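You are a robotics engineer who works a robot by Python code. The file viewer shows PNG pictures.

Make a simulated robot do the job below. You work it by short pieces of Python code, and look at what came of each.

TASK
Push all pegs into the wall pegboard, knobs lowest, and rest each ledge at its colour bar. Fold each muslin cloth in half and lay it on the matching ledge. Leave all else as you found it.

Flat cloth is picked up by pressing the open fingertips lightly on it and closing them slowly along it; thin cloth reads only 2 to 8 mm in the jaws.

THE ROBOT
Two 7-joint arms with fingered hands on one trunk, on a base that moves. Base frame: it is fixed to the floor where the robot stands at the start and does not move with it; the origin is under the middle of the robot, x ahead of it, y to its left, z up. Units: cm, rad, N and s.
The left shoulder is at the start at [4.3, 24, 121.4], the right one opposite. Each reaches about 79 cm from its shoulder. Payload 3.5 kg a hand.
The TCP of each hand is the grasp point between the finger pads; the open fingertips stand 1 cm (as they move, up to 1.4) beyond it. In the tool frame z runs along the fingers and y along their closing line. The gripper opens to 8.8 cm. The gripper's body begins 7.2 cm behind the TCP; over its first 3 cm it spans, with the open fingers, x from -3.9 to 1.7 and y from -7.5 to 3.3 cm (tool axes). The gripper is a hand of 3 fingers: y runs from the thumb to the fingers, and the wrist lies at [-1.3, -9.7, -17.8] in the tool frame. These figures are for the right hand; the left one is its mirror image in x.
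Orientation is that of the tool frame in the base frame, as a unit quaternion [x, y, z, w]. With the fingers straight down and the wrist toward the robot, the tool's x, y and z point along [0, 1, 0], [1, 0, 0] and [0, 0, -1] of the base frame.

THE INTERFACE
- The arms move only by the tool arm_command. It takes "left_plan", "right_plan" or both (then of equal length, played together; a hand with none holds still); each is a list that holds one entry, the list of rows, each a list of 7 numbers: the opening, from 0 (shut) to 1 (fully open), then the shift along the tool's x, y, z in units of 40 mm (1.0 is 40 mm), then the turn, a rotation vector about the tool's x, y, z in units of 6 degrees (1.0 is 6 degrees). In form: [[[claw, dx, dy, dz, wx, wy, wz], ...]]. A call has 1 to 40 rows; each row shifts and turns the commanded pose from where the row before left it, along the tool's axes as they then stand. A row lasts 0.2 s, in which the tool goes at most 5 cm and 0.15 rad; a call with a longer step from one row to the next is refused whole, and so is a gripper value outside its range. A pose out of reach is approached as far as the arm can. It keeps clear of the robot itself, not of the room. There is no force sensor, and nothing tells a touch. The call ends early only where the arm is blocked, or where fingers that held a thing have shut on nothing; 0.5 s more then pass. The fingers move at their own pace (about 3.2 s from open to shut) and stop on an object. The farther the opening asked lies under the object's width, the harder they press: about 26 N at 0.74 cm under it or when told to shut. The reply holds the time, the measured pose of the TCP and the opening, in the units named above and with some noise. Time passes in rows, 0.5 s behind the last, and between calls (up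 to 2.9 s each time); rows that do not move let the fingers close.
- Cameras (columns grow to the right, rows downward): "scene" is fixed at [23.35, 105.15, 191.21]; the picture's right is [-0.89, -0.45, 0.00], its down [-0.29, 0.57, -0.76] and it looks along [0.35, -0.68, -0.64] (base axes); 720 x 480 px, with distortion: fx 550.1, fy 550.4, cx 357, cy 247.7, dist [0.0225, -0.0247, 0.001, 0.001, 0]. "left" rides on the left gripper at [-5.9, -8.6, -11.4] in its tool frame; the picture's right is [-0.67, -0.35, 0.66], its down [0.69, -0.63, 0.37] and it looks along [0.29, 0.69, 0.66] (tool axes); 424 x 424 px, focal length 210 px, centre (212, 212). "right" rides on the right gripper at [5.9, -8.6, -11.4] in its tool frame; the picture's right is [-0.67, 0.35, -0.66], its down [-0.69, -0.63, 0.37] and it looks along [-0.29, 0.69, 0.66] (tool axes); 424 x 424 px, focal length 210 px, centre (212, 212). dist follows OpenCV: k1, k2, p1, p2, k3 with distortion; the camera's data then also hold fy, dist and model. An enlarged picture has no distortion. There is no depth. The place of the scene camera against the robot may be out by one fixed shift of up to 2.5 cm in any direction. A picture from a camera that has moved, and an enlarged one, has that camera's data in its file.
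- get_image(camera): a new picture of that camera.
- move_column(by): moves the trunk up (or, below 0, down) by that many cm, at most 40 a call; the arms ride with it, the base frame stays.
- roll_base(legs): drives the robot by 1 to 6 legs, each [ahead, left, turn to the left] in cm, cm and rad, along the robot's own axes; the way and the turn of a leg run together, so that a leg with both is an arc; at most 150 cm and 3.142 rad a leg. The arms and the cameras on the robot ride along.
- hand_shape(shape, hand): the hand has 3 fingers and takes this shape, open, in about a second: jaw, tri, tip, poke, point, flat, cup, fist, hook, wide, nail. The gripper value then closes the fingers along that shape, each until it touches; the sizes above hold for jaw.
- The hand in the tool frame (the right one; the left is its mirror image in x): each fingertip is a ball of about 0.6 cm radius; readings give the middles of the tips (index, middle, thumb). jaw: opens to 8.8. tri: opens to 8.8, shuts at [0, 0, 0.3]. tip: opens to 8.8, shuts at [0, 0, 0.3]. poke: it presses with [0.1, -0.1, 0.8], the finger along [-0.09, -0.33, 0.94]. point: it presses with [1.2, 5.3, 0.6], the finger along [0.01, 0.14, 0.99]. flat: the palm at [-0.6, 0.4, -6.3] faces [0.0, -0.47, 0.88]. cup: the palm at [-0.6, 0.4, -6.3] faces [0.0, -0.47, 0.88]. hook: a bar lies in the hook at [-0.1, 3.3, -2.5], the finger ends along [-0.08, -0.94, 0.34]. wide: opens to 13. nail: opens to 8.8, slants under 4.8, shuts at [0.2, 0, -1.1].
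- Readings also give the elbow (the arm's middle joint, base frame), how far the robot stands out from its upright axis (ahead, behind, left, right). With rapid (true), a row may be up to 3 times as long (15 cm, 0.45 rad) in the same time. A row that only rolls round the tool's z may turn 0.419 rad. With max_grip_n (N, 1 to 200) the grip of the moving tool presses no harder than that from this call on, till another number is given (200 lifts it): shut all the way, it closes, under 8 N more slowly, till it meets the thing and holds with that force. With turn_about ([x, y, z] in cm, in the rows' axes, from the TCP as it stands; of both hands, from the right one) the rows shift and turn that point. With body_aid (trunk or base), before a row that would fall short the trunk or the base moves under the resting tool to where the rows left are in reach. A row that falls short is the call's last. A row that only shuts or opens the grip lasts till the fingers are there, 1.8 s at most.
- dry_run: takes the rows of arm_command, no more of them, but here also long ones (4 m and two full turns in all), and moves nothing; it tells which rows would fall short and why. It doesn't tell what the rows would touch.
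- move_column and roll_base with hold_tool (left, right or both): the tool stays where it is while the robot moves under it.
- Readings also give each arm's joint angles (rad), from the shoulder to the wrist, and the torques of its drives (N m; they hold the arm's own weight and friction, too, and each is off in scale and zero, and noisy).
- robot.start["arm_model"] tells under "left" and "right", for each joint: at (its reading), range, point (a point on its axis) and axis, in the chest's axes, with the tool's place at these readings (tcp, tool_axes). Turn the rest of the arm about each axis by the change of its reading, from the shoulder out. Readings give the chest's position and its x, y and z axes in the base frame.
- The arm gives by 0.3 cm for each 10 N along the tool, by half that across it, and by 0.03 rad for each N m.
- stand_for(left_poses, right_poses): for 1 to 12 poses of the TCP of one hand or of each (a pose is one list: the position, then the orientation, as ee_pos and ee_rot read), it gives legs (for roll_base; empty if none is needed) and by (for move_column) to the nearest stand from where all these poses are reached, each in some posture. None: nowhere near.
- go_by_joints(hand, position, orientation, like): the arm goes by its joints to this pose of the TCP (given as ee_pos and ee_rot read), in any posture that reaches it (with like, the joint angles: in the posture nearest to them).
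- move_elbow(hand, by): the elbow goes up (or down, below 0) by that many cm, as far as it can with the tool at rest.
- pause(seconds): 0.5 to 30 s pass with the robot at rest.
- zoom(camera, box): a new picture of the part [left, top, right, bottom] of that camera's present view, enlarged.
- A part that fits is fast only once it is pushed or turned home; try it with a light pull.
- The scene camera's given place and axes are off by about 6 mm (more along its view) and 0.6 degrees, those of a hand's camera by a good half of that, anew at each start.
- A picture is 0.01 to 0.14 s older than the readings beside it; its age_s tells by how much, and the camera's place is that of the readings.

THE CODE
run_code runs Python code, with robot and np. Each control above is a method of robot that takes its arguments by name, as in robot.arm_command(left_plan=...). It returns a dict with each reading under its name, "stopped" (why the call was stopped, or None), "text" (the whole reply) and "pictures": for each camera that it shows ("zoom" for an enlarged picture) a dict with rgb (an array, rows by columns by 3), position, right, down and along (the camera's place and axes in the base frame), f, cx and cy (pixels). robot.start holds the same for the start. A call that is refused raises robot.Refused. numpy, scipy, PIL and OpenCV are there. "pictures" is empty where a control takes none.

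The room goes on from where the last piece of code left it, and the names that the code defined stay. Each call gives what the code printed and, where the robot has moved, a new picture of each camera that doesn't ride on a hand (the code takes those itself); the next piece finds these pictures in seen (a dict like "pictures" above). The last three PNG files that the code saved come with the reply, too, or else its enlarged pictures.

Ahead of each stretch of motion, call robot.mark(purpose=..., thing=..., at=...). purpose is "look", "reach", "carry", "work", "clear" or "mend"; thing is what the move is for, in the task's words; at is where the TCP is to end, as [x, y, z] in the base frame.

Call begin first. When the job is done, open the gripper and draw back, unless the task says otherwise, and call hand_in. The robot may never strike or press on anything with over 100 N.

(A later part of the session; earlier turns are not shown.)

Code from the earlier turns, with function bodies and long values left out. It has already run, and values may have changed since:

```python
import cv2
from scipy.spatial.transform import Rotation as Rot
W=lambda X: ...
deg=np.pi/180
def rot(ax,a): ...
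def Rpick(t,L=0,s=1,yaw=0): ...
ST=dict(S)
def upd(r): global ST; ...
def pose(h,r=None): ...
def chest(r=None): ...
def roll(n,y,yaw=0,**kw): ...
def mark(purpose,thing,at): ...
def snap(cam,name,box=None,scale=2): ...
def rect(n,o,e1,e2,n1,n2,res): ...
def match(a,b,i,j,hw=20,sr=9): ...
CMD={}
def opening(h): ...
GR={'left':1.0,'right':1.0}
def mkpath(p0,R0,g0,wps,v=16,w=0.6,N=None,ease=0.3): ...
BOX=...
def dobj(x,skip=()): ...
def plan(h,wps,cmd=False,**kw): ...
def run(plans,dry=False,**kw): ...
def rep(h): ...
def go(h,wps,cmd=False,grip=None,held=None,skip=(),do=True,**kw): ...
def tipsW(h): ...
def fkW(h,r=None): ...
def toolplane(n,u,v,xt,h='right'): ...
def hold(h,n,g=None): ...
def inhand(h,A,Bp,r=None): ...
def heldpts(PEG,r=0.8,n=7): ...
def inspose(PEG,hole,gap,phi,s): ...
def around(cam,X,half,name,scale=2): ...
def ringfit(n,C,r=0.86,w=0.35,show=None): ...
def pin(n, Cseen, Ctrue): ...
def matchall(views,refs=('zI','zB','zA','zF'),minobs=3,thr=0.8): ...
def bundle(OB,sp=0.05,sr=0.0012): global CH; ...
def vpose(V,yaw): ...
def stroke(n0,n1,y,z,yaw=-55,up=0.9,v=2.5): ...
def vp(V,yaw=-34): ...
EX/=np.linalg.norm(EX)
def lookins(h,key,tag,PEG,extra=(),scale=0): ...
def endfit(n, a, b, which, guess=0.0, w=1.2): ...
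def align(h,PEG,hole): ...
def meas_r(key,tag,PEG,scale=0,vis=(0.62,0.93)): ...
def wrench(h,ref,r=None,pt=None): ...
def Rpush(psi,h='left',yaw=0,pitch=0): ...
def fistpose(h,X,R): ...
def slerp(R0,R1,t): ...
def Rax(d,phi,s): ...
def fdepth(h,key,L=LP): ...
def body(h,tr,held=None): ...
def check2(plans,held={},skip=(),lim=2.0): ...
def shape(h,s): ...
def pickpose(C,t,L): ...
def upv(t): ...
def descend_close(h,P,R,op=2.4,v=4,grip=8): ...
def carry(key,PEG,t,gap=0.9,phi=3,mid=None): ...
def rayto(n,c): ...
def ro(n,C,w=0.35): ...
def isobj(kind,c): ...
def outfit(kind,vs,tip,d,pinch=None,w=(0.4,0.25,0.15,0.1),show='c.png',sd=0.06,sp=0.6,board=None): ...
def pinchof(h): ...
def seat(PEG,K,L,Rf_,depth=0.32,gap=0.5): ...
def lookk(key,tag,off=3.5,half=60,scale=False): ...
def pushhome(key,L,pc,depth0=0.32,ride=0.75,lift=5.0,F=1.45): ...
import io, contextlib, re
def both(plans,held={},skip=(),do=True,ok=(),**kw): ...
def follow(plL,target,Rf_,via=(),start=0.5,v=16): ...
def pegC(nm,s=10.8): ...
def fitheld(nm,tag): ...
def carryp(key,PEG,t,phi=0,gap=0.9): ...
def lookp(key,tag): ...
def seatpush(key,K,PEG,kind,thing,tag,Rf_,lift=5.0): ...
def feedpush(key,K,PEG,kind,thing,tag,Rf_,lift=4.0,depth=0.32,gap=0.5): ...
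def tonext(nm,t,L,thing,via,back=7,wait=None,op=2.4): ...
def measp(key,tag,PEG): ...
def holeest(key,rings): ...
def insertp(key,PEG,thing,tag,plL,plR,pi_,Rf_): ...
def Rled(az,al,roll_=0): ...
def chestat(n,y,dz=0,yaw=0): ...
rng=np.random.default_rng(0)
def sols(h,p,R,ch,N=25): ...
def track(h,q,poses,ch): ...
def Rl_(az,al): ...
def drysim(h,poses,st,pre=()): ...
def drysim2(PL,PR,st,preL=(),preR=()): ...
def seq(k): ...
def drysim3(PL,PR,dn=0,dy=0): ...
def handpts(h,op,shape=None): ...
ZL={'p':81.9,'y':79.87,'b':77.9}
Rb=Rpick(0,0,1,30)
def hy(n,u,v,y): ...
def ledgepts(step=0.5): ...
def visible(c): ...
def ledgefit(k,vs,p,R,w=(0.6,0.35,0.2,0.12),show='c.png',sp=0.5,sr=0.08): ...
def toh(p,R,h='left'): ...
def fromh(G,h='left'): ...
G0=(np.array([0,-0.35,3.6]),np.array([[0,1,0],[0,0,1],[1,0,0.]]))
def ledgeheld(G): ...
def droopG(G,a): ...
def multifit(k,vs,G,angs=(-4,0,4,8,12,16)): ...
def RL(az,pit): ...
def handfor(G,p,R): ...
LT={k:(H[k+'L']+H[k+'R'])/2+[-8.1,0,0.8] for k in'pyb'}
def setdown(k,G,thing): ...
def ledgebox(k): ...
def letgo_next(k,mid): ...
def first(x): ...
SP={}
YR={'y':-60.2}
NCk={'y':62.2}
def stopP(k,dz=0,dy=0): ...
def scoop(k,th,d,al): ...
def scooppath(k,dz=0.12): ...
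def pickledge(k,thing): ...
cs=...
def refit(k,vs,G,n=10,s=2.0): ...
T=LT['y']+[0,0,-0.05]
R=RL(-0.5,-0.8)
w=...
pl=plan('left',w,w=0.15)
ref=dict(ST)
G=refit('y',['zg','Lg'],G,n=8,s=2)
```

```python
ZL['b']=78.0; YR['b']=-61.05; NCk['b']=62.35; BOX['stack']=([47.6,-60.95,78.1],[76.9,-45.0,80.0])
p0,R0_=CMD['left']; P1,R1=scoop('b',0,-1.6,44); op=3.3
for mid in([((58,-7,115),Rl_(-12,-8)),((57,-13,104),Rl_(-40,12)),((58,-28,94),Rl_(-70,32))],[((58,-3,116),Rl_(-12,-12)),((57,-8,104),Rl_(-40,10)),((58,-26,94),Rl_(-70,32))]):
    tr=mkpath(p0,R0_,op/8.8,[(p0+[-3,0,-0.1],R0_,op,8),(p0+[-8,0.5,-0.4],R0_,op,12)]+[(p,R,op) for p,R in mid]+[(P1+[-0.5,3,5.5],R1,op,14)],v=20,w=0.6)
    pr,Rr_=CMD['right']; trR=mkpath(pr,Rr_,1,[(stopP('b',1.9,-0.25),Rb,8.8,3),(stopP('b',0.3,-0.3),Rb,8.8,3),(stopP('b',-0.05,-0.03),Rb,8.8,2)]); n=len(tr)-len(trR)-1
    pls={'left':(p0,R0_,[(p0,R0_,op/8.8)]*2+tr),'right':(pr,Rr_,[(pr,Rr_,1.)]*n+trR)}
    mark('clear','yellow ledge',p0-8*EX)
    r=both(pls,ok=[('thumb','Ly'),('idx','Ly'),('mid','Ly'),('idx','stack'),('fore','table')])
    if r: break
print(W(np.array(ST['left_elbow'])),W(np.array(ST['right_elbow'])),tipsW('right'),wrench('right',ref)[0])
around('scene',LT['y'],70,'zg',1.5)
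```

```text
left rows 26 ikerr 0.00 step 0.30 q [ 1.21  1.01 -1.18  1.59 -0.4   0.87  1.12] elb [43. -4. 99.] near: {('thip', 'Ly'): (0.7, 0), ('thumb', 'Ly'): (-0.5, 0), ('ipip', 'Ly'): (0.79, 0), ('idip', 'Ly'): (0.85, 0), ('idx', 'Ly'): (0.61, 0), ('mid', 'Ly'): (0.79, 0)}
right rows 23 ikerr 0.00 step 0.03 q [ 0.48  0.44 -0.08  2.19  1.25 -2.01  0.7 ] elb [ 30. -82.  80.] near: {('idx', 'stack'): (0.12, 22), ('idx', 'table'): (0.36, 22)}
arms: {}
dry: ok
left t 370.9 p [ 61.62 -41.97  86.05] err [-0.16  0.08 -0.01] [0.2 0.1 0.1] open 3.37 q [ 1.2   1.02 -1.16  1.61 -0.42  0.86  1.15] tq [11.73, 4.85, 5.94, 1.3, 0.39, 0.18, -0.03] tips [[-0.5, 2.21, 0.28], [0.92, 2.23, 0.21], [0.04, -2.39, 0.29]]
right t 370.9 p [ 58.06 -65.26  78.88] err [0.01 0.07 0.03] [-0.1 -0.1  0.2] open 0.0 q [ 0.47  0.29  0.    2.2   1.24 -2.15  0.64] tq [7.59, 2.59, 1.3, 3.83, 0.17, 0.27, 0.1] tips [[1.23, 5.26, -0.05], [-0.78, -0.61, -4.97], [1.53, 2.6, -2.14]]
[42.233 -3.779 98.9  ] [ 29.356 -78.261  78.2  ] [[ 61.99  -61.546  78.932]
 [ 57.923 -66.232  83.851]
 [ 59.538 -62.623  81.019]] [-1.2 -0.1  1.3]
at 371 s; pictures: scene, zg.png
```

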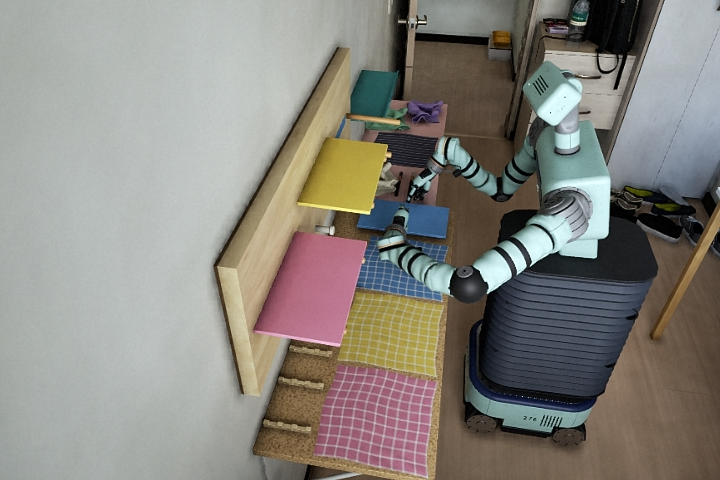

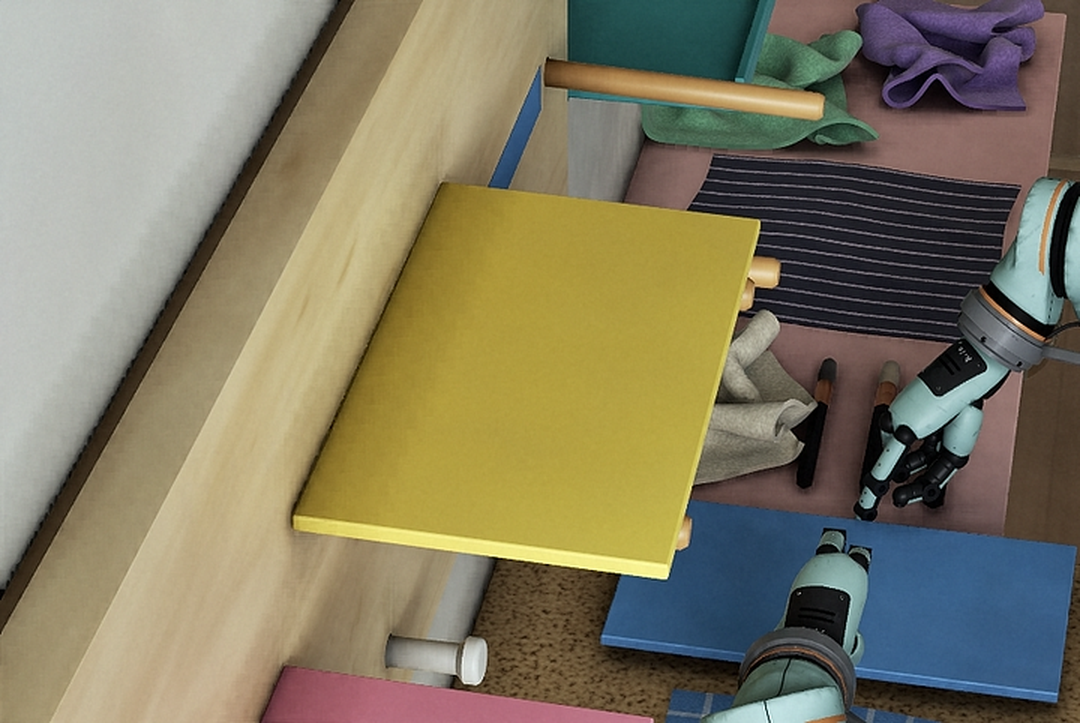

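```python
def scooppath(k,dz=0.02):
    w=[(*scoop(k,0,-1.4,44),3.3,8),(*scoop(k,0,0.2,44),3.3,3),(*scoop(k,1.2,1.0,44),3.3,3),(*scoop(k,8,1.35,41),3.3,5),(*scoop(k,17,2.0,36),3.3,6),(*scoop(k,24,3.2,32),3.3,5),(*scoop(k,25,4.7,31),3.3,4)]
    w=[(w[0][0]+[0,0.8,1.2],w[0][1],3.3,10)]+w
    return [(p+[0,0,dz],R,o,v) for p,R,o,v in w]
Gb=droopG((np.array([0.05,-0.9,3.65]),G0[1]),14)
wayb=[((60,-42,97),RL(-75,28)),((56,-38,105),RL(-42,14)),((54.5,-41,113),RL(-10,-10)),((57.5,-44,119),RL(-2,-8)),(LT['b']+[-4,0,3.4],RL(0,0)),(LT['b'],RL(0,0))]
print(drysim3([w[:2] for w in scooppath('b')]+[handfor(Gb,*w) for w in wayb],[pose('right')]))
ref=dict(ST)
G=pickledge('b','blue ledge'); print(wrench('left',ref),W(np.array(ST['left_elbow'])))
```

```text
left hand would fall short: row 11, 12, 13 (row 11: joint 4 at its end (1 is at the shoulder); short by 8.5 cm and 0.698
left rows 18 ikerr 0.00 step 0.05 q [ 1.11  0.68 -1.06  1.4  -0.36  0.88  0.97] elb [ 44. -11.  92.] near: {('thip', 'table'): (0.57, 5), ('thumb', 'table'): (0.25, 4)}
arms: {}
dry: ok
left t 376.6 p [ 62.17 -51.21  84.78] err [-0.12  0.16 -0.07] [ 0.3  0.2 -0.2] open 0.33 q [ 1.11  0.7  -1.06  1.42 -0.36  0.87  0.98] tq [12.87, 3.98, 5.63, 3.01, 0.47, 0.36, 0.04] tips [[-0.54, -0.1, 0.2], [0.92, 0.04, 0.15], [-0.1, -1.56, 0.22]]
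ledge [ 62.23 -53.57  82.19] rot [ -0.1  28.6 -91.5] [242, 251] inl 0.93
start -4 score 449 G [ 0.104 -0.991  3.358] droop -2.7
(array([-1.1, -2.7,  0.7]), array([ 0.62,  0.64, -0.23,  0.68, -0.01, -0.05,  0.03])) [ 43.84  -10.855  92.   ]
at 377 s; pictures: scene, c.png
```

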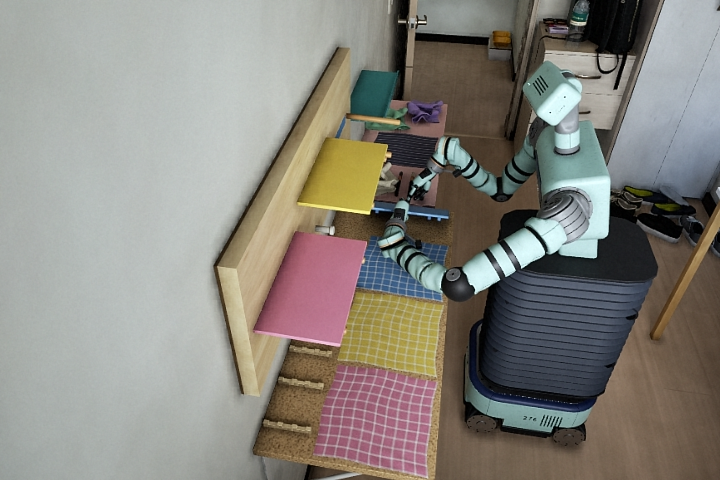

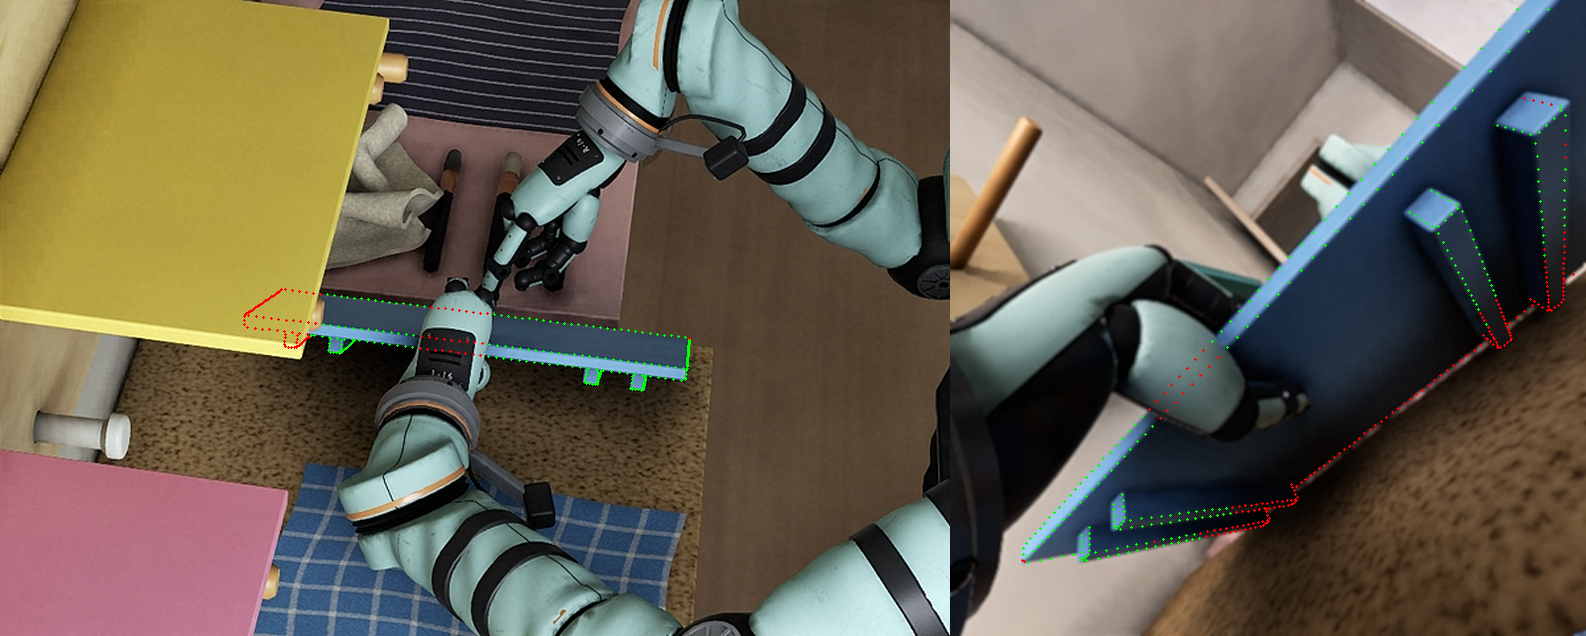

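```python
Ga=droopG(G,16); p0,R0_=CMD['left']
lift=[(p0+[-0.5,3.5,5.5],Rl_(-90,22)),handfor(Ga,(61,-42,97),RL(-78,26))]
PRu=stopP('b',10,-6)
for dn,dy in[(0,0),(-5,0),(-8,0),(-10,0),(-12,0),(-5,-6),(-8,-6)]:
    wayb=[((55,-39,105),RL(-42,12)),((54.5,-41,113),RL(-10,-10)),((57.5,-44,119),RL(-2,-8)),(LT['b']+[-4,0,3.4],RL(0,0)),(LT['b'],RL(0,0))]
    o=np.array([dn,dy,0])
    print(dn,dy,drysim3([(p+o,R) for p,R in lift]+[handfor(Ga,*w) for w in wayb],[(PRu+o,Rb)],dn,dy))
```

```text
0 0 left hand would fall short: row 3, 4, 5, 6 (row 3: joint 4 at its end (1 is at the shoulder); short by 0.6 cm and 0.035 
-5 0 ok
-8 0 ok
-10 0 ok
-12 0 ok
-5 -6 ok
-8 -6 ok
at 377 s; pictures: scene
```

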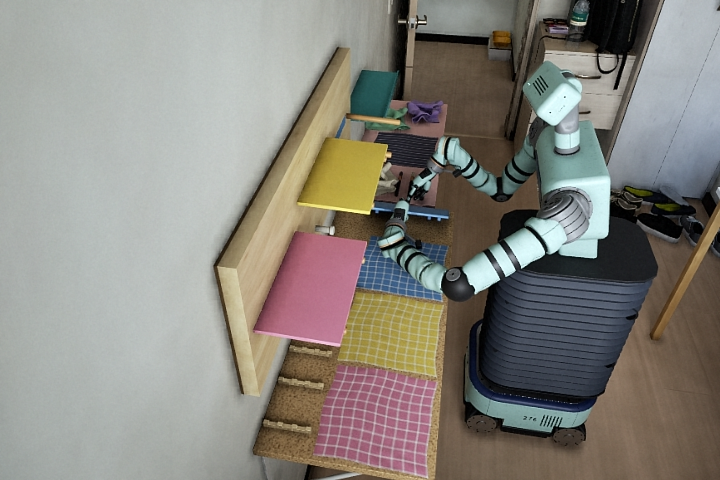

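```python
mark('carry','blue ledge',handfor(Ga,LT['b'],RL(0,0))[0])
plL=plan('left',[(p0+[0,0.8,1.4],R0_,0,5),(*lift[0],0,9),(*lift[1],0,14)],cmd=True,w=0.5)
pr,Rr_=CMD['right']; plR=plan('right',[(pr+[0,-0.2,2],Rb,8.8,5),(pr+[-1,-2,6],Rb,8.8,10),(pr+[-2,-6,10],Rb,8.8,10)],cmd=True)
r=both({'left':plL,'right':plR},held={'left':ledgeheld(G)},skip=('stack',),ok=[('held','idx'),('held','ipip'),('held','thumb'),('held','table')])
BOX.pop('stack')
if r and opening('left')>0.12:
    roll(4.2,-47.2)
    wayb=[((54.5,-40,105),RL(-42,12)),((54.5,-42,113),RL(-10,-10)),((57.5,-44.3,119.3),RL(-2,-8)),(LT['b']+[-3,0,3.3],RL(0,0))]
    pl=plan('left',[(*handfor(Ga,*w),0) for w in wayb[:-1]]+[(*handfor(Ga,*wayb[-1]),0,10)],v=16,w=0.5)
    Lp=[(p+R@Ga[0],R@Ga[1]) for p,R,g in pl[2]]; print('min clearance',min(min(d for d,k in dobj(p+R@c,('table',))) for p,R in Lp for c in cs))
    r=both({'left':pl},held={'left':ledgeheld(Ga)})
    snap('left','Lg',None,0); around('scene',fromh(Ga)[0],70,'zg',0)
    G=multifit('b',['zg','Lg'],Ga,angs=(-6,-3,0,3,6)); G=refit('b',['zg','Lg'],G,n=6)
```

```text
left rows 11 ikerr 0.00 step 0.09 q [ 0.78  1.   -0.6   1.88 -0.04  0.71  0.93] elb [36. -1. 92.] near: {('held', 'table'): (0.35, 0)}
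right rows 9 ikerr 0.00 step 0.11 q [ 0.59  0.7   0.14  2.31  1.81 -2.3   1.01] elb [ 33. -89.  85.] near: {('idx', 'table'): (0.56, 0)}
arms: {('held', 'idx'): (0.4, 0)}
dry: ok
left t 379.3 p [ 60.25 -39.31  99.43] err [-0.07  0.07 -0.08] [0.5 0.2 0.1] open 0.07 q [ 0.78  1.01 -0.6   1.9  -0.04  0.7   0.94] tq [10.58, 5.53, 6.18, 2.42, 0.49, 0.51, 0.0] tips [[-0.5, 0.04, 0.23], [0.92, 0.08, 0.32], [-0.1, -1.56, 0.22]]
right t 379.3 p [ 56.15 -71.31  88.84] err [ 0.1   0.02 -0.01] [-0.1 -0.1  0.2] open 0.0 q [ 0.6   0.64  0.17  2.31  1.86 -2.42  1.05] tq [7.88, 6.12, 2.53, 2.33, 0.07, 0.17, 0.14] tips [[1.12, 5.3, 0.02], [-0.78, -0.61, -4.97], [1.53, 2.6, -2.14]]
at 379 s; pictures: scene
```

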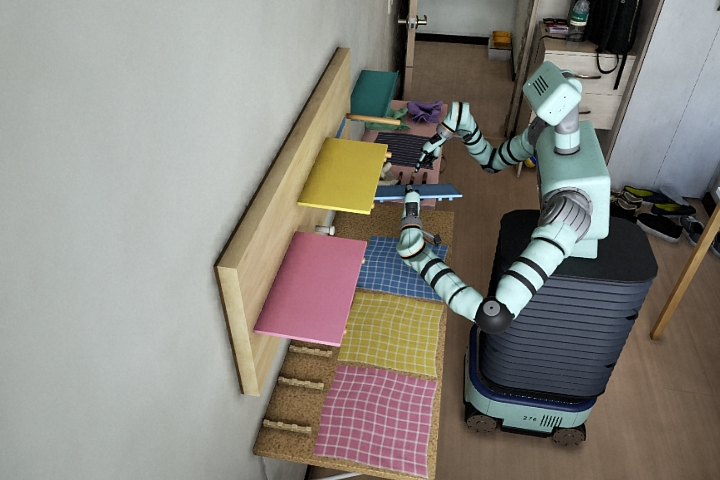

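```python
snap('left','Lg',None,0); around('scene',fromh(Ga)[0],70,'zg',0)
Ga=multifit('b',['zg','Lg'],Ga,angs=(-8,-4,0,4))
if Ga[0][2]<4.3 and abs(Ga[0][0])<0.8:
    roll(4.2,-47.2); Ga=droopG(Ga,2)
    wayb=[((54.5,-40,105),RL(-42,12)),((54.5,-42,113),RL(-10,-10)),((57.5,-44.3,119.3),RL(-2,-8)),(LT['b']+[-3,0,3.3],RL(0,0))]
    pl=plan('left',[(*handfor(Ga,*w),0) for w in wayb[:-1]]+[(*handfor(Ga,*wayb[-1]),0,10)],v=16,w=0.5)
    Lp=[(p+R@Ga[0],R@Ga[1]) for p,R,g in pl[2]]; mc=min(min(d for d,k in dobj(p+R@c,('table',))) for p,R in Lp for c in cs); print('min clearance',mc)
    if mc>0.7:
        r=both({'left':pl},held={'left':ledgeheld(Ga)})
        snap('left','Lg',None,0); around('scene',fromh(Ga)[0],70,'zg',0)
        G=multifit('b',['zg','Lg'],Ga,angs=(-6,-3,0,3,6)); G=refit('b',['zg','Lg'],G,n=6)
```

```text
ledge [ 61.05 -42.11  97.11] rot [ -0.6  21.8 -77.8] [215, 403] inl 0.94
start -4 score 571 G [ 0.184 -1.589  3.362] droop 8.6
roll None [  4.493 -46.992   0.002] t 380.8
min clearance 0.814887477743963
left rows 24 ikerr 6.17 step 0.15 q [ 1.03 -0.4   0.18  1.75 -0.67  0.04 -0.01] elb [ 32. -39.  87.] near: {}
arms: {}
dry: ok
left t 387.4 p [ 67.22 -44.78 119.22] err [-0.11  0.03  0.07] [-0.1 -0.2  0.1] open 0.33 q [ 1.15  0.24 -0.49  1.77 -1.03 -0.94  1.53] tq [13.38, 1.5, 3.87, 4.09, -0.53, -0.01, -0.04] tips [[-0.31, 0.14, 0.36], [1.06, -0.02, 0.24], [0.1, -1.45, 0.24]]
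ledge [ 70.72 -45.23 118.04] rot [-3.5  3.3  0.6] [190, 257] inl 0.84
start 3 score 381 G [-0.476 -1.814  3.211] droop 14.0
ledge [ 70.69 -44.67 117.95] rot [-4.7  2.9  0.9] [208, 305] inl 0.87
score 444 G [ 0.084 -1.895  3.163] droop 13.7
at 387 s; pictures: scene, c.png
```

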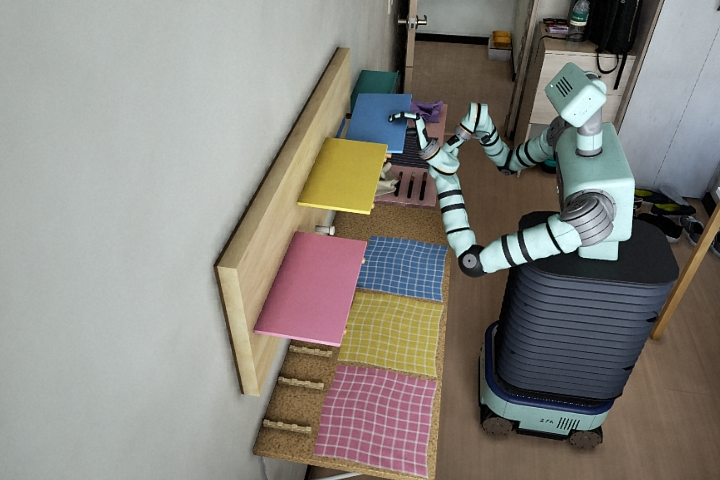

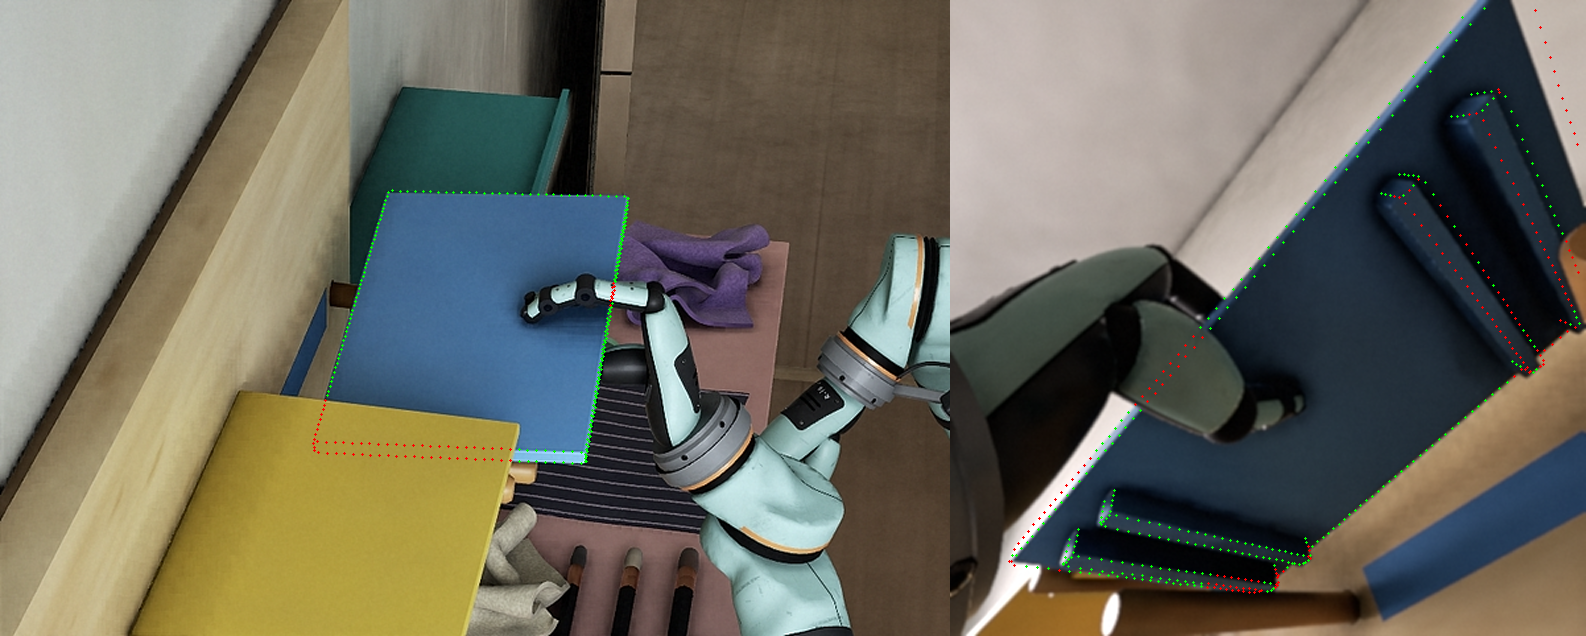

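```python
def refit(k,vs,G,n=12,s=1.5,t=0.35):
    best=None
    for i in range(n):
        Q=Rot.from_rotvec(rng.normal(0,s*deg,3)*(i>0)).as_matrix(); c=np.array([0,-0.8,0.2]); G1=(c+Q@(G[0]-c)+(i>0)*rng.normal(0,1,3)*[t,0.05,0.12],Q@G[1]); buf=io.StringIO()
        with contextlib.redirect_stdout(buf): r=ledgefit(k,vs,*fromh(G1),w=(0.5,0.3,0.18,0.1),show=None,sr=0.15)
        tx=buf.getvalue(); m=sum(eval(re.search(r'\[[\d, ]+\] inl',tx).group(0)[:-4]))*float(tx.split('inl')[1])
        if best is None or m>best[0]: best=(m,r)
    G=toh(*ledgefit(k,vs,*best[1],w=(0.15,0.1))); print('score',round(best[0]),'G',G[0],'droop %.1f'%np.degrees(np.arcsin(-G[1][1,0]))); return G
G=refit('b',['zg','Lg'],(G[0]+[0.3,0,0],G[1]),n=16)
```

```text
ledge [ 70.71 -44.48 118.01] rot [-4.7  3.2  0.9] [209, 364] inl 0.87
score 499 G [ 0.272 -1.842  3.2  ] droop 13.9
at 387 s; pictures: c.png
```

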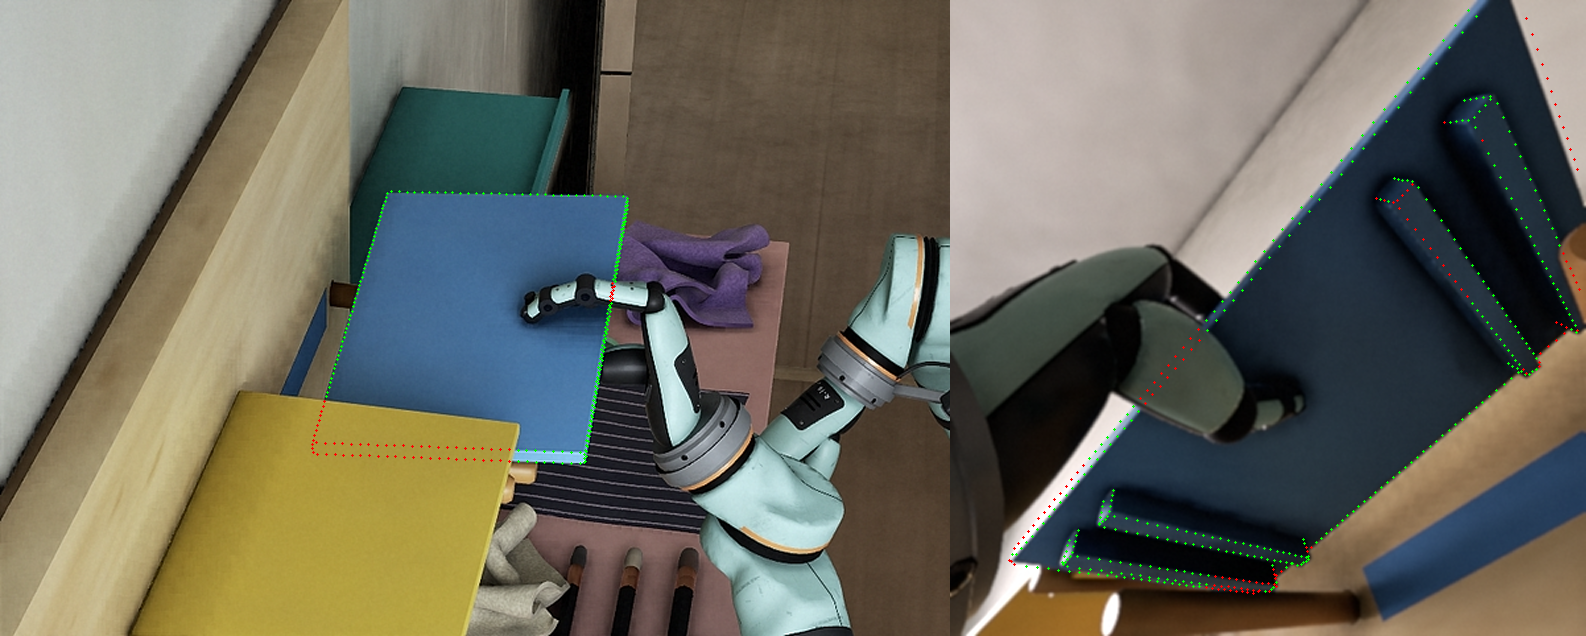

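```python
T=LT['b']+[0.02,0,-0.05]; R=RL(-0.4,-0.8)
w=[(*handfor(G,T+[-0.7,0,2.2],R),0,5),(*handfor(G,T+[-0.2,0,1.0],R),0,3),(*handfor(G,T,R),0,2.2)]
pl=plan('left',w,w=0.15); ref=dict(ST); r=both({'left':pl})
snap('left','Lg',None,0); around('scene',T,70,'zg',0); G=refit('b',['zg','Lg'],G,n=12,s=2,t=0.2); print(fromh(G)[0]-T,wrench('left',ref)[0])
```

```text
left rows 10 ikerr 0.00 step 0.06 q [ 1.16  0.33 -0.58  1.59 -1.28 -0.91  1.87] elb [ 40. -21.  90.] near: {}
arms: {}
dry: ok
left t 389.6 p [ 70.4  -44.94 115.64] err [ 0.02 -0.04 -0.06] [ 0.3  0.2 -0.1] open 0.33 q [ 1.15  0.32 -0.56  1.6  -1.29 -0.87  1.84] tq [14.24, 1.21, 4.33, 3.78, -0.48, -0.3, 0.03] tips [[-0.31, 0.14, 0.36], [1.06, -0.02, 0.24], [0.1, -1.45, 0.24]]
ledge [ 73.99 -44.56 114.75] rot [ 0.7 -1.2 -0.2] [181, 332] inl 0.85
score 441 G [ 0.356 -1.792  3.24 ] droop 13.3
[ 0.047  0.037 -0.002] [1.  0.8 1. ]
at 390 s; pictures: scene, c.png
```

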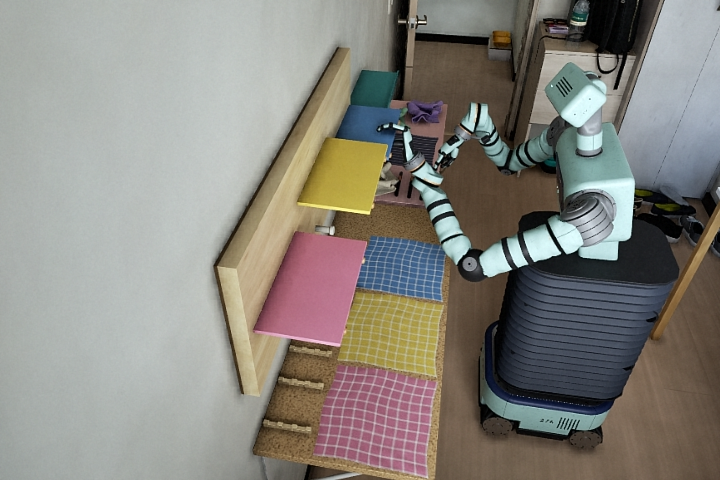

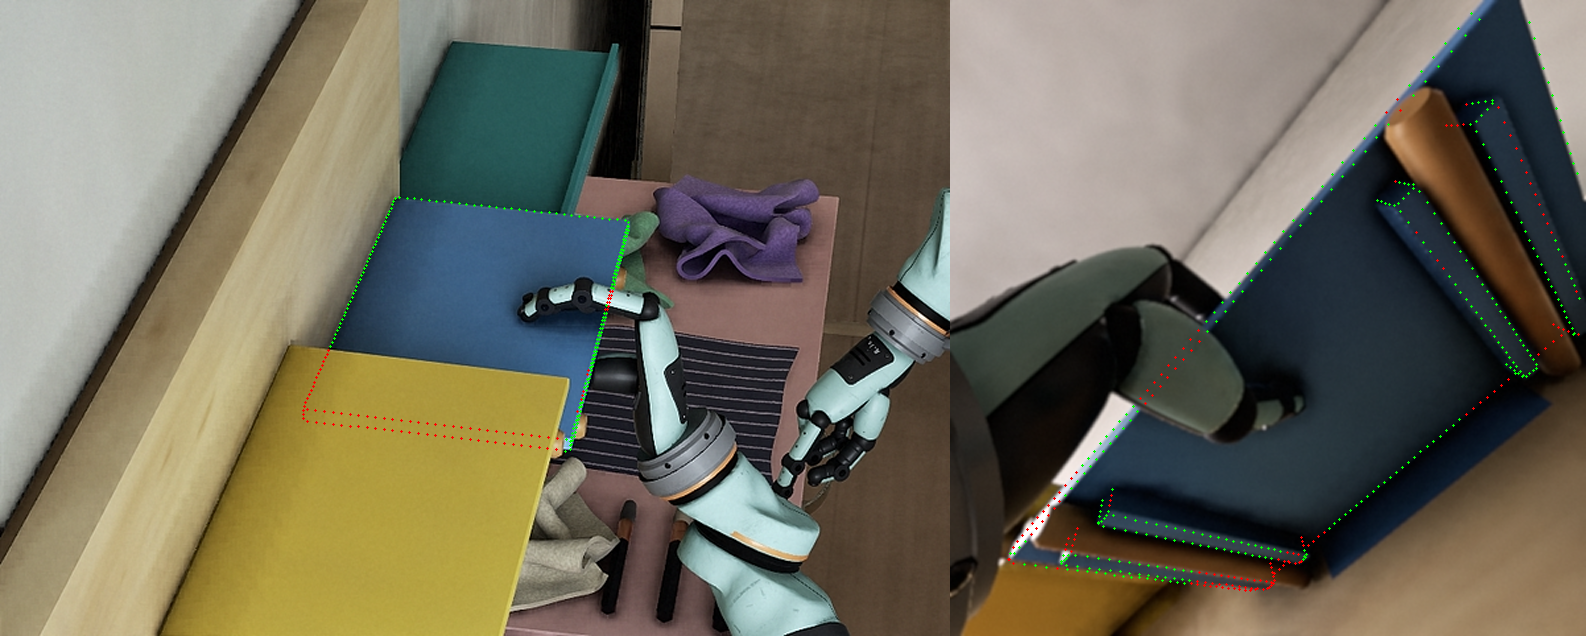

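```python
from PIL import Image
CC={'b':(59.7,-30.5),'y':(59.8,-4.3),'p':(59.8,22.1)}
def clothtop(k,n,z=78.15,half=16,res=0.05,c=None):
    c=c or CC[k]; N=int(2*half/res); im=rect(n,(c[0]+half,c[1]+half,z),(0,-1,0),(-1,0,0),N,N,res)
    return im,(lambda u,v:np.array([c[0]+half-v*res,c[1]+half-u*res]))
def clothmask(k,im):
    hsv=cv2.cvtColor(cv2.GaussianBlur(im,(0,0),2),cv2.COLOR_RGB2HSV).astype(int); h=hsv[...,0]; lo,hi={'b':(90,125),'y':(22,36),'p':(150,182)}[k]
    m=((((h>=lo)&(h<=hi))|((h+180>=lo)&(h+180<=hi)))&(hsv[...,1]>40)).astype(np.uint8)
    m=cv2.morphologyEx(m,cv2.MORPH_CLOSE,np.ones((15,15),np.uint8)); m=cv2.morphologyEx(m,cv2.MORPH_OPEN,np.ones((5,5),np.uint8))
    cs_,_=cv2.findContours(m,cv2.RETR_EXTERNAL,cv2.CHAIN_APPROX_NONE); return max(cs_,key=cv2.contourArea)[:,0]
ims=[]; CL={}
for k in'pyb':
    around('scene',(*CC[k],78),75,'zc'+k,0); im,f=clothtop(k,'zc'+k); c=clothmask(k,im); P=np.array([f(*u) for u in c]); CL[k]=P
    im=im.copy(); cv2.polylines(im,[c[:,None]],True,(0,255,0),1); ims.append(im)
    print(k,'corners',[np.round(P[np.argmax(P@d)],1).tolist() for d in[(1,1),(1,-1),(-1,-1),(-1,1)]])
    for dy in(-10.5,-5,0,5,10.5):
        s=P[np.abs(P[:,1]-CC[k][1]-dy)<0.3]; print('   y',round(CC[k][1]+dy,1),'n %.2f..%.2f mid %.2f len %.2f'%(s[:,0].min(),s[:,0].max(),(s[:,0].min()+s[:,0].max())/2,np.ptp(s[:,0])))
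    s=P[np.abs(P[:,0]-CC[k][0])<0.3]; print('   y range at mid %.2f %.2f'%(s[:,1].min(),s[:,1].max()))
Image.fromarray(np.hstack(ims)).save('c.png')
```

```text
p corners [[72.6, 34.2], [72.0, 9.4], [47.3, 10.3], [48.0, 34.6]]
   y 11.6 n 47.45..72.10 mid 59.77 len 24.65
   y 17.1 n 48.15..72.65 mid 60.40 len 24.50
   y 22.1 n 48.20..73.20 mid 60.70 len 25.00
   y 27.1 n 48.40..72.85 mid 60.62 len 24.45
   y 32.6 n 48.15..72.70 mid 60.42 len 24.55
   y range at mid 9.10 34.25
y corners [[72.5, 8.0], [71.8, -16.9], [47.0, -16.0], [47.4, 8.8]]
   y -14.8 n 47.00..72.05 mid 59.52 len 25.05
   y -9.3 n 47.75..72.50 mid 60.12 len 24.75
   y -4.3 n 47.75..72.50 mid 60.12 len 24.75
   y 0.7 n 48.05..72.55 mid 60.30 len 24.50
   y 6.2 n 47.75..72.60 mid 60.17 len 24.85
   y range at mid -17.20 8.30
b corners [[72.4, -19.0], [71.8, -43.1], [49.2, -42.2], [47.8, -17.7]]
   y -41.0 n 48.55..71.90 mid 60.23 len 23.35
   y -35.5 n 47.80..72.45 mid 60.12 len 24.65
   y -30.5 n 47.85..71.70 mid 59.78 len 23.85
   y -25.5 n 48.10..72.55 mid 60.33 len 24.45
   y -20.0 n 47.85..72.50 mid 60.17 len 24.65
   y range at mid -43.40 -18.15
at 390 s; pictures: c.png
```

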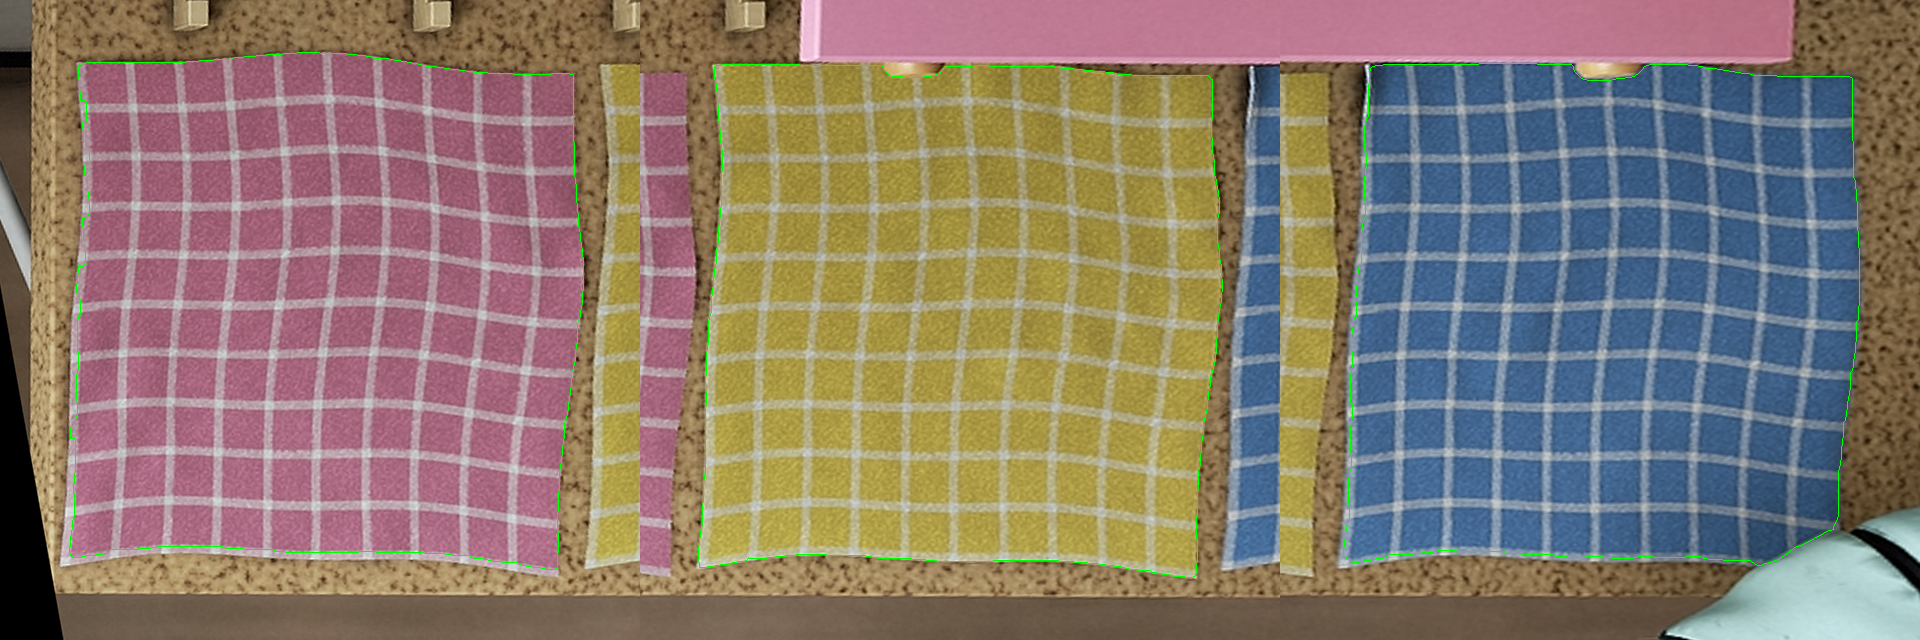

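```python
ledgebox('b'); p0,R0_=CMD['left']; op=3.3; RD0=Rpick(0,0)
tr=mkpath(p0,R0_,op/8.8,[(p0+[-3,0,-0.1],R0_,op,8),(p0+[-8,0.5,-0.6],R0_,op,12),((58,-38,108),Rpick(65),4.5),((55.5,-32,99),Rpick(25),4.5),((54.5,-30.2,94),Rpick(8),4.5,12)],v=20,w=0.6)
pr,Rr_=CMD['right']; pr,Rr_=pose('right'); trR=mkpath(pr,Rr_,1,[((52,-62,93),slerp(Rr_,Rpick(8),0.5),8.8),((54,-51.2,94),Rpick(8),8.8)],v=14); n=len(tr)-len(trR)+1
pls={'left':(p0,R0_,[(p0,R0_,op/8.8)]*2+tr),'right':(pr,Rr_,[(pr,Rr_,1.)]*n+trR)}
mark('clear','blue ledge',(54.5,-30.2,94))
r=both(pls,ok=[('thumb','Lb'),('idx','Lb'),('mid','Lb')])
if r and not r['stopped']:
    mark('reach','blue cloth',(60,-20.2,94))
    shape('right','jaw')
    rr=upd(robot.move_column(by=14,hold_tool='both')); print(rr['stopped'],chest()[0])
    roll(9.8,-37.5); print(pose('left')[0],pose('right')[0],ST['left_joint angles'],ST['right_joint angles'])
```

```text
left rows 23 ikerr 0.00 step 0.22 q [ 0.95 -0.35  0.27  2.32  0.67 -2.72  0.83] elb [ 31. -37.  85.] near: {('thip', 'Lb'): (0.69, 0), ('thumb', 'Lb'): (-0.45, 0), ('ipip', 'Lb'): (0.99, 0), ('idip', 'Lb'): (0.96, 0), ('idx', 'Lb'): (0.64, 0), ('mid', 'Lb'): (0.76, 0)}
right rows 22 ikerr 0.00 step 0.17 q [ 1.46  0.68 -0.9   2.17  1.65 -2.47  2.4 ] elb [ 43. -80. 101.] near: {}
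arms: {}
dry: ok
left t 397.1 p [ 54.5  -30.22  94.01] err [-0.   -0.02  0.01] [ 0.2  0.  -0.2] open 4.44 q [ 1.04  0.86 -0.42  2.33  1.61 -2.44  1.98] tq [10.25, 4.01, 4.4, 0.61, -0.38, -0.13, -0.07] tips [[-0.59, 2.8, 0.28], [0.89, 2.89, 0.34], [-0.04, -2.85, 0.18]]
right t 397.1 p [ 54.04 -51.06  94.  ] err [ 0.04  0.14 -0.  ] [ 0.  -0.1  0.2] open 0.0 q [ 1.47  0.69 -0.91  2.18  1.66 -2.46  2.41] tq [12.13, 2.78, 4.7, 0.64, -0.4, -0.22, 0.08] tips [[1.12, 5.3, 0.02], [-0.78, -0.61, -4.97], [1.53, 2.6, -2.14]]
right jaw 7.99 [[0.59, 5.01, 0.24], [-0.91, 4.21, 0.37], [0.07, -4.64, 0.25]]
None [  3.851 -47.006 121.48 ]
roll None [  9.79  -37.536  -0.002] t 402.4
[ 59.765 -20.654  94.01 ] [ 59.288 -41.491  94.   ] [0.613, 0.695, -0.614, 2.04, 0.843, -1.759, 1.466] [1.035, 0.571, -1.103, 1.901, 0.935, -1.873, 1.976]
at 402 s; pictures: scene
```

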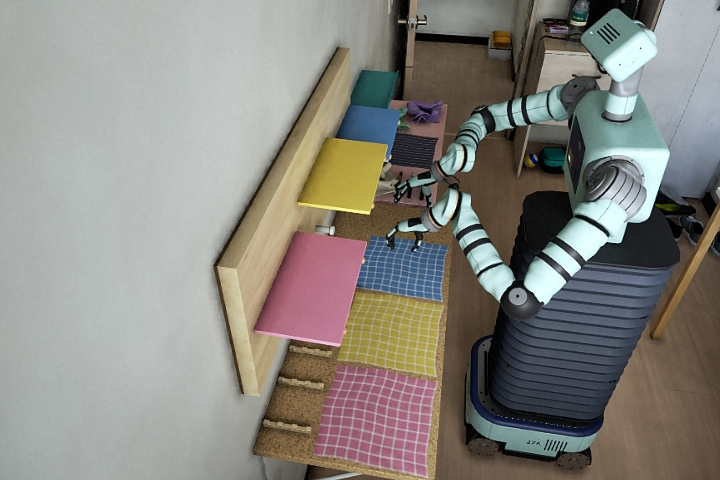

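```python
def clothmeas(k):
    around('scene',(*CC[k],78),75,'zc'+k,0); im,f=clothtop(k,'zc'+k)
    im=im.copy()
    for n in range(46,76,2): v=int((CC[k][0]+16-n)/0.05); cv2.line(im,(0,v),(12,v),(255,255,255),1); cv2.putText(im,str(n),(14,v+4),0,0.4,(255,255,255))
    for y in range(int(CC[k][1])-15,int(CC[k][1])+16,2): u=int((CC[k][1]+16-y)/0.05); cv2.line(im,(u,628),(u,640),(255,255,255),1); cv2.putText(im,str(y),(u-12,624),0,0.35,(255,255,255))
    return im,f
im,f=clothmeas('b'); Image.fromarray(im).resize((1280,1280),Image.BICUBIC).save('c.png')
PP={'b':((60.0,-20.1),(59.4,-41.2))}
def two(k,n,z,t,w=10.5,yc=None):
    yc=LT[k][1] if yc is None else yc; R=Rpick(t); return (np.array([n,yc+w,z]),R),(np.array([n,yc-w,z]),R)
zt_=LT['b'][2]+0.7
S=[two('b',59.7,79,0,yc=-30.6),two('b',59.7,94,5,yc=-30.6),two('b',59,112,30,yc=-40),two('b',62,zt_+13,45),two('b',80,zt_+12.5,45),two('b',70,zt_+2,48),two('b',61,zt_+3,48)]
print(drysim3([s[0] for s in S],[s[1] for s in S]))
```

```text
ok
at 405 s; pictures: scene, c.png
```

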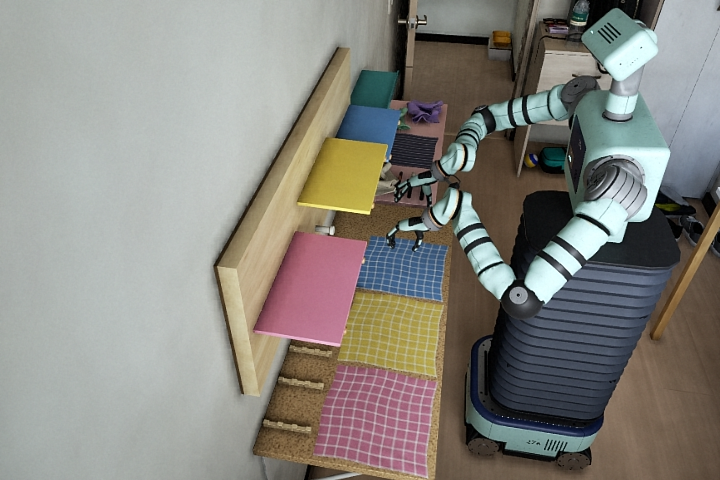

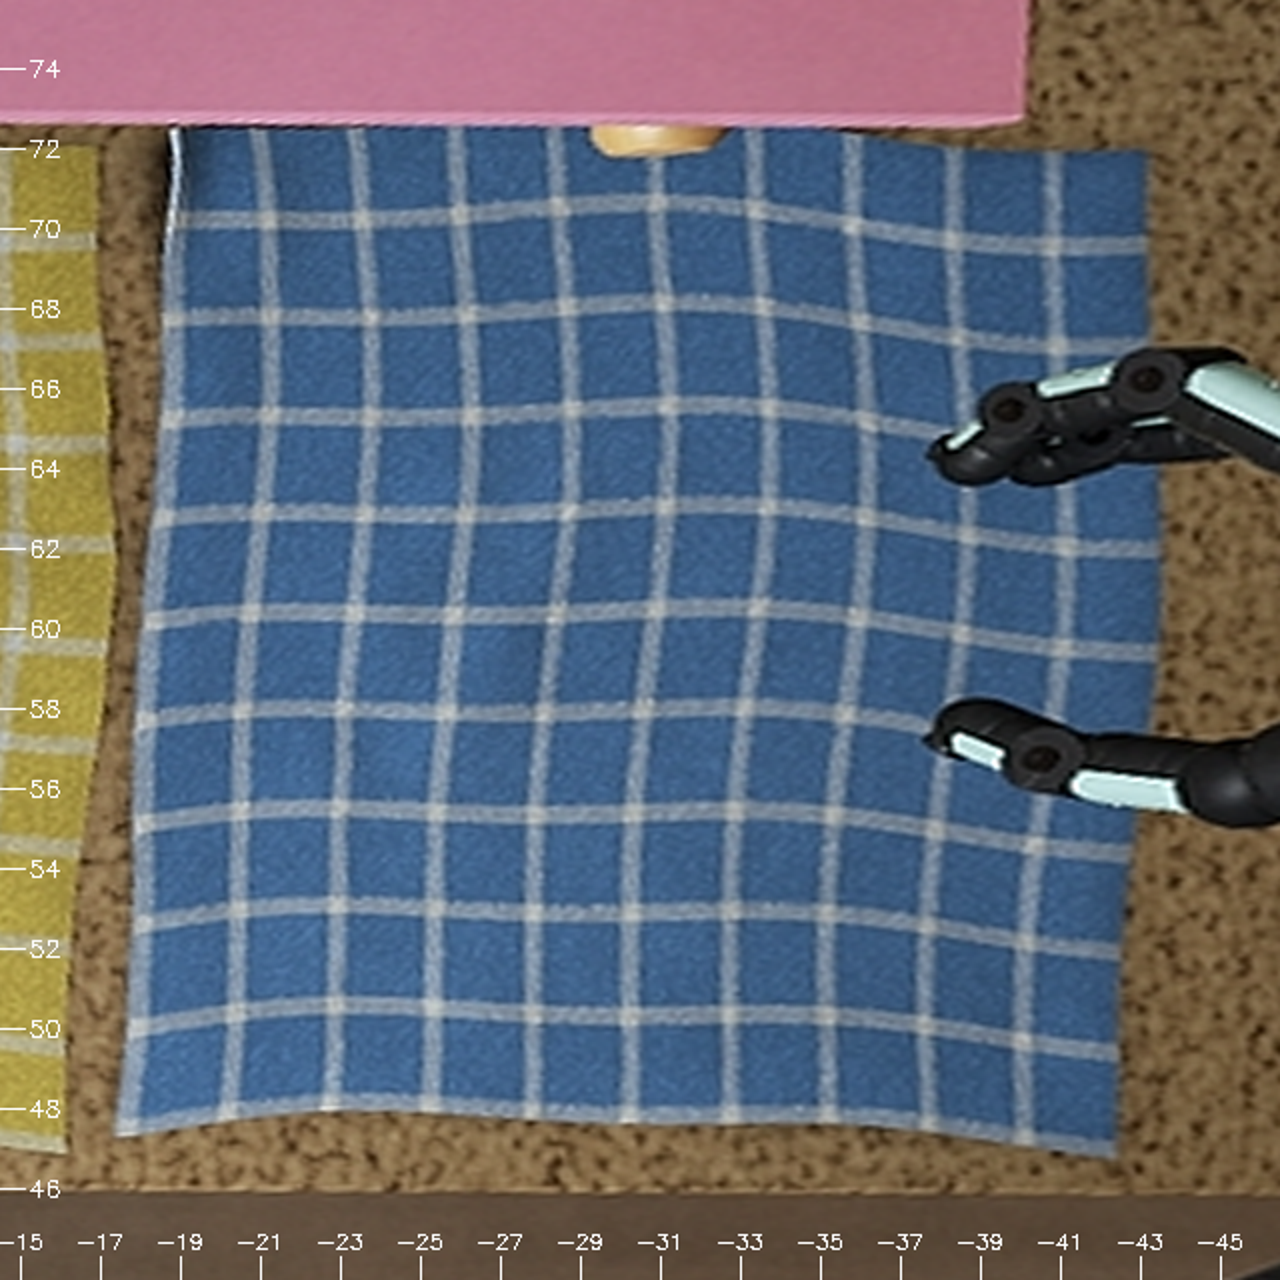

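```python
PP={'b':((60.15,-20.15),(59.3,-41.3))}; RC=Rpick(0.8,0,1,-2); OP=4.2
def clothdown(k,thing,z=79.05):
    pls={}
    for h,P in zip(('left','right'),PP[k]):
        p0,R0_=pose(h); pls[h]=(p0,R0_,mkpath(p0,R0_,GR[h],[((*P,83),RC,OP,10),((*P,80.0),RC,OP,6)],N=14))
    mark('reach',thing,(*PP[k][0],z)); r=both(pls)
    if not r: return
    ref=dict(ST); print({h:np.round(tipsW(h),2).tolist() for h in pls})
    pls={h:(*CMD[h],[(np.array([*P,zz]),RC,OP/8.8) for zz in(79.6,79.3,z)]) for h,P in zip(('left','right'),PP[k])}
    run(pls); print([wrench(h,ref)[0] for h in pls]); return ref
ref=clothdown('b','blue cloth')
around('scene',(59.7,-30.6,80),60,'zc',1.5); around('left',(*PP['b'][0],78.3),70,'Lc',2); around('right',(*PP['b'][1],78.3),70,'Rc',2)
```

```text
left rows 14 ikerr 0.00 step 0.04 q [ 0.55  0.63 -0.77  1.67  0.64 -1.32  1.27] elb [ 29.   1. 100.] near: {}
right rows 14 ikerr 0.00 step 0.04 q [ 0.93  0.44 -1.25  1.53  0.72 -1.5   1.88] elb [ 38. -68. 104.] near: {}
arms: {}
dry: ok
left t 409.3 p [ 60.19 -20.24  80.02] err [ 0.04 -0.09  0.02] [0.  0.2 0. ] open 4.14 q [ 0.53  0.62 -0.74  1.68  0.64 -1.34  1.26] tq [9.99, 3.78, 4.46, 3.67, -0.21, 0.08, -0.04] tips [[-0.38, 2.64, 0.34], [0.83, 2.71, 0.29], [-0.06, -2.82, 0.26]]
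right t 409.3 p [ 59.28 -41.37  80.  ] err [-0.02 -0.07 -0.  ] [-0.1  0.2 -0. ] open 4.22 q [ 0.92  0.44 -1.24  1.54  0.72 -1.52  1.87] tq [11.85, 1.89, 4.13, 2.83, -0.25, -0.08, 0.14] tips [[0.52, 2.68, 0.32], [-0.88, 2.72, 0.28], [-0.04, -2.89, 0.21]]
{'left': [[62.82, -20.71, 79.71], [62.93, -19.51, 79.76], [57.38, -20.2, 79.73]], 'right': [[61.98, -40.95, 79.71], [61.97, -42.35, 79.75], [56.39, -41.31, 79.76]]}
left t 410.3 p [ 60.2  -20.24  79.09] err [ 0.05 -0.09  0.04] [-0.   0.1  0. ] open 4.14 q [ 0.54  0.62 -0.77  1.65  0.62 -1.3   1.27] tq [9.3, 3.77, 4.37, 4.03, -0.32, 0.15, -0.06] tips [[-0.38, 2.64, 0.34], [0.83, 2.71, 0.29], [-0.06, -2.82, 0.26]]
right t 410.3 p [ 59.28 -41.42  79.08] err [-0.02 -0.12  0.03] [-0.1  0.2 -0. ] open 4.22 q [ 0.91  0.44 -1.24  1.51  0.7  -1.49  1.86] tq [10.98, 1.59, 3.96, 2.94, -0.15, -0.06, 0.12] tips [[0.52, 2.68, 0.32], [-0.88, 2.72, 0.28], [-0.04, -2.89, 0.21]]
[array([ 0.6, -0.1, -0.2]), array([-0.5,  0. , -0.4])]
at 410 s; pictures: scene, zc.png, Lc.png, Rc.png
```

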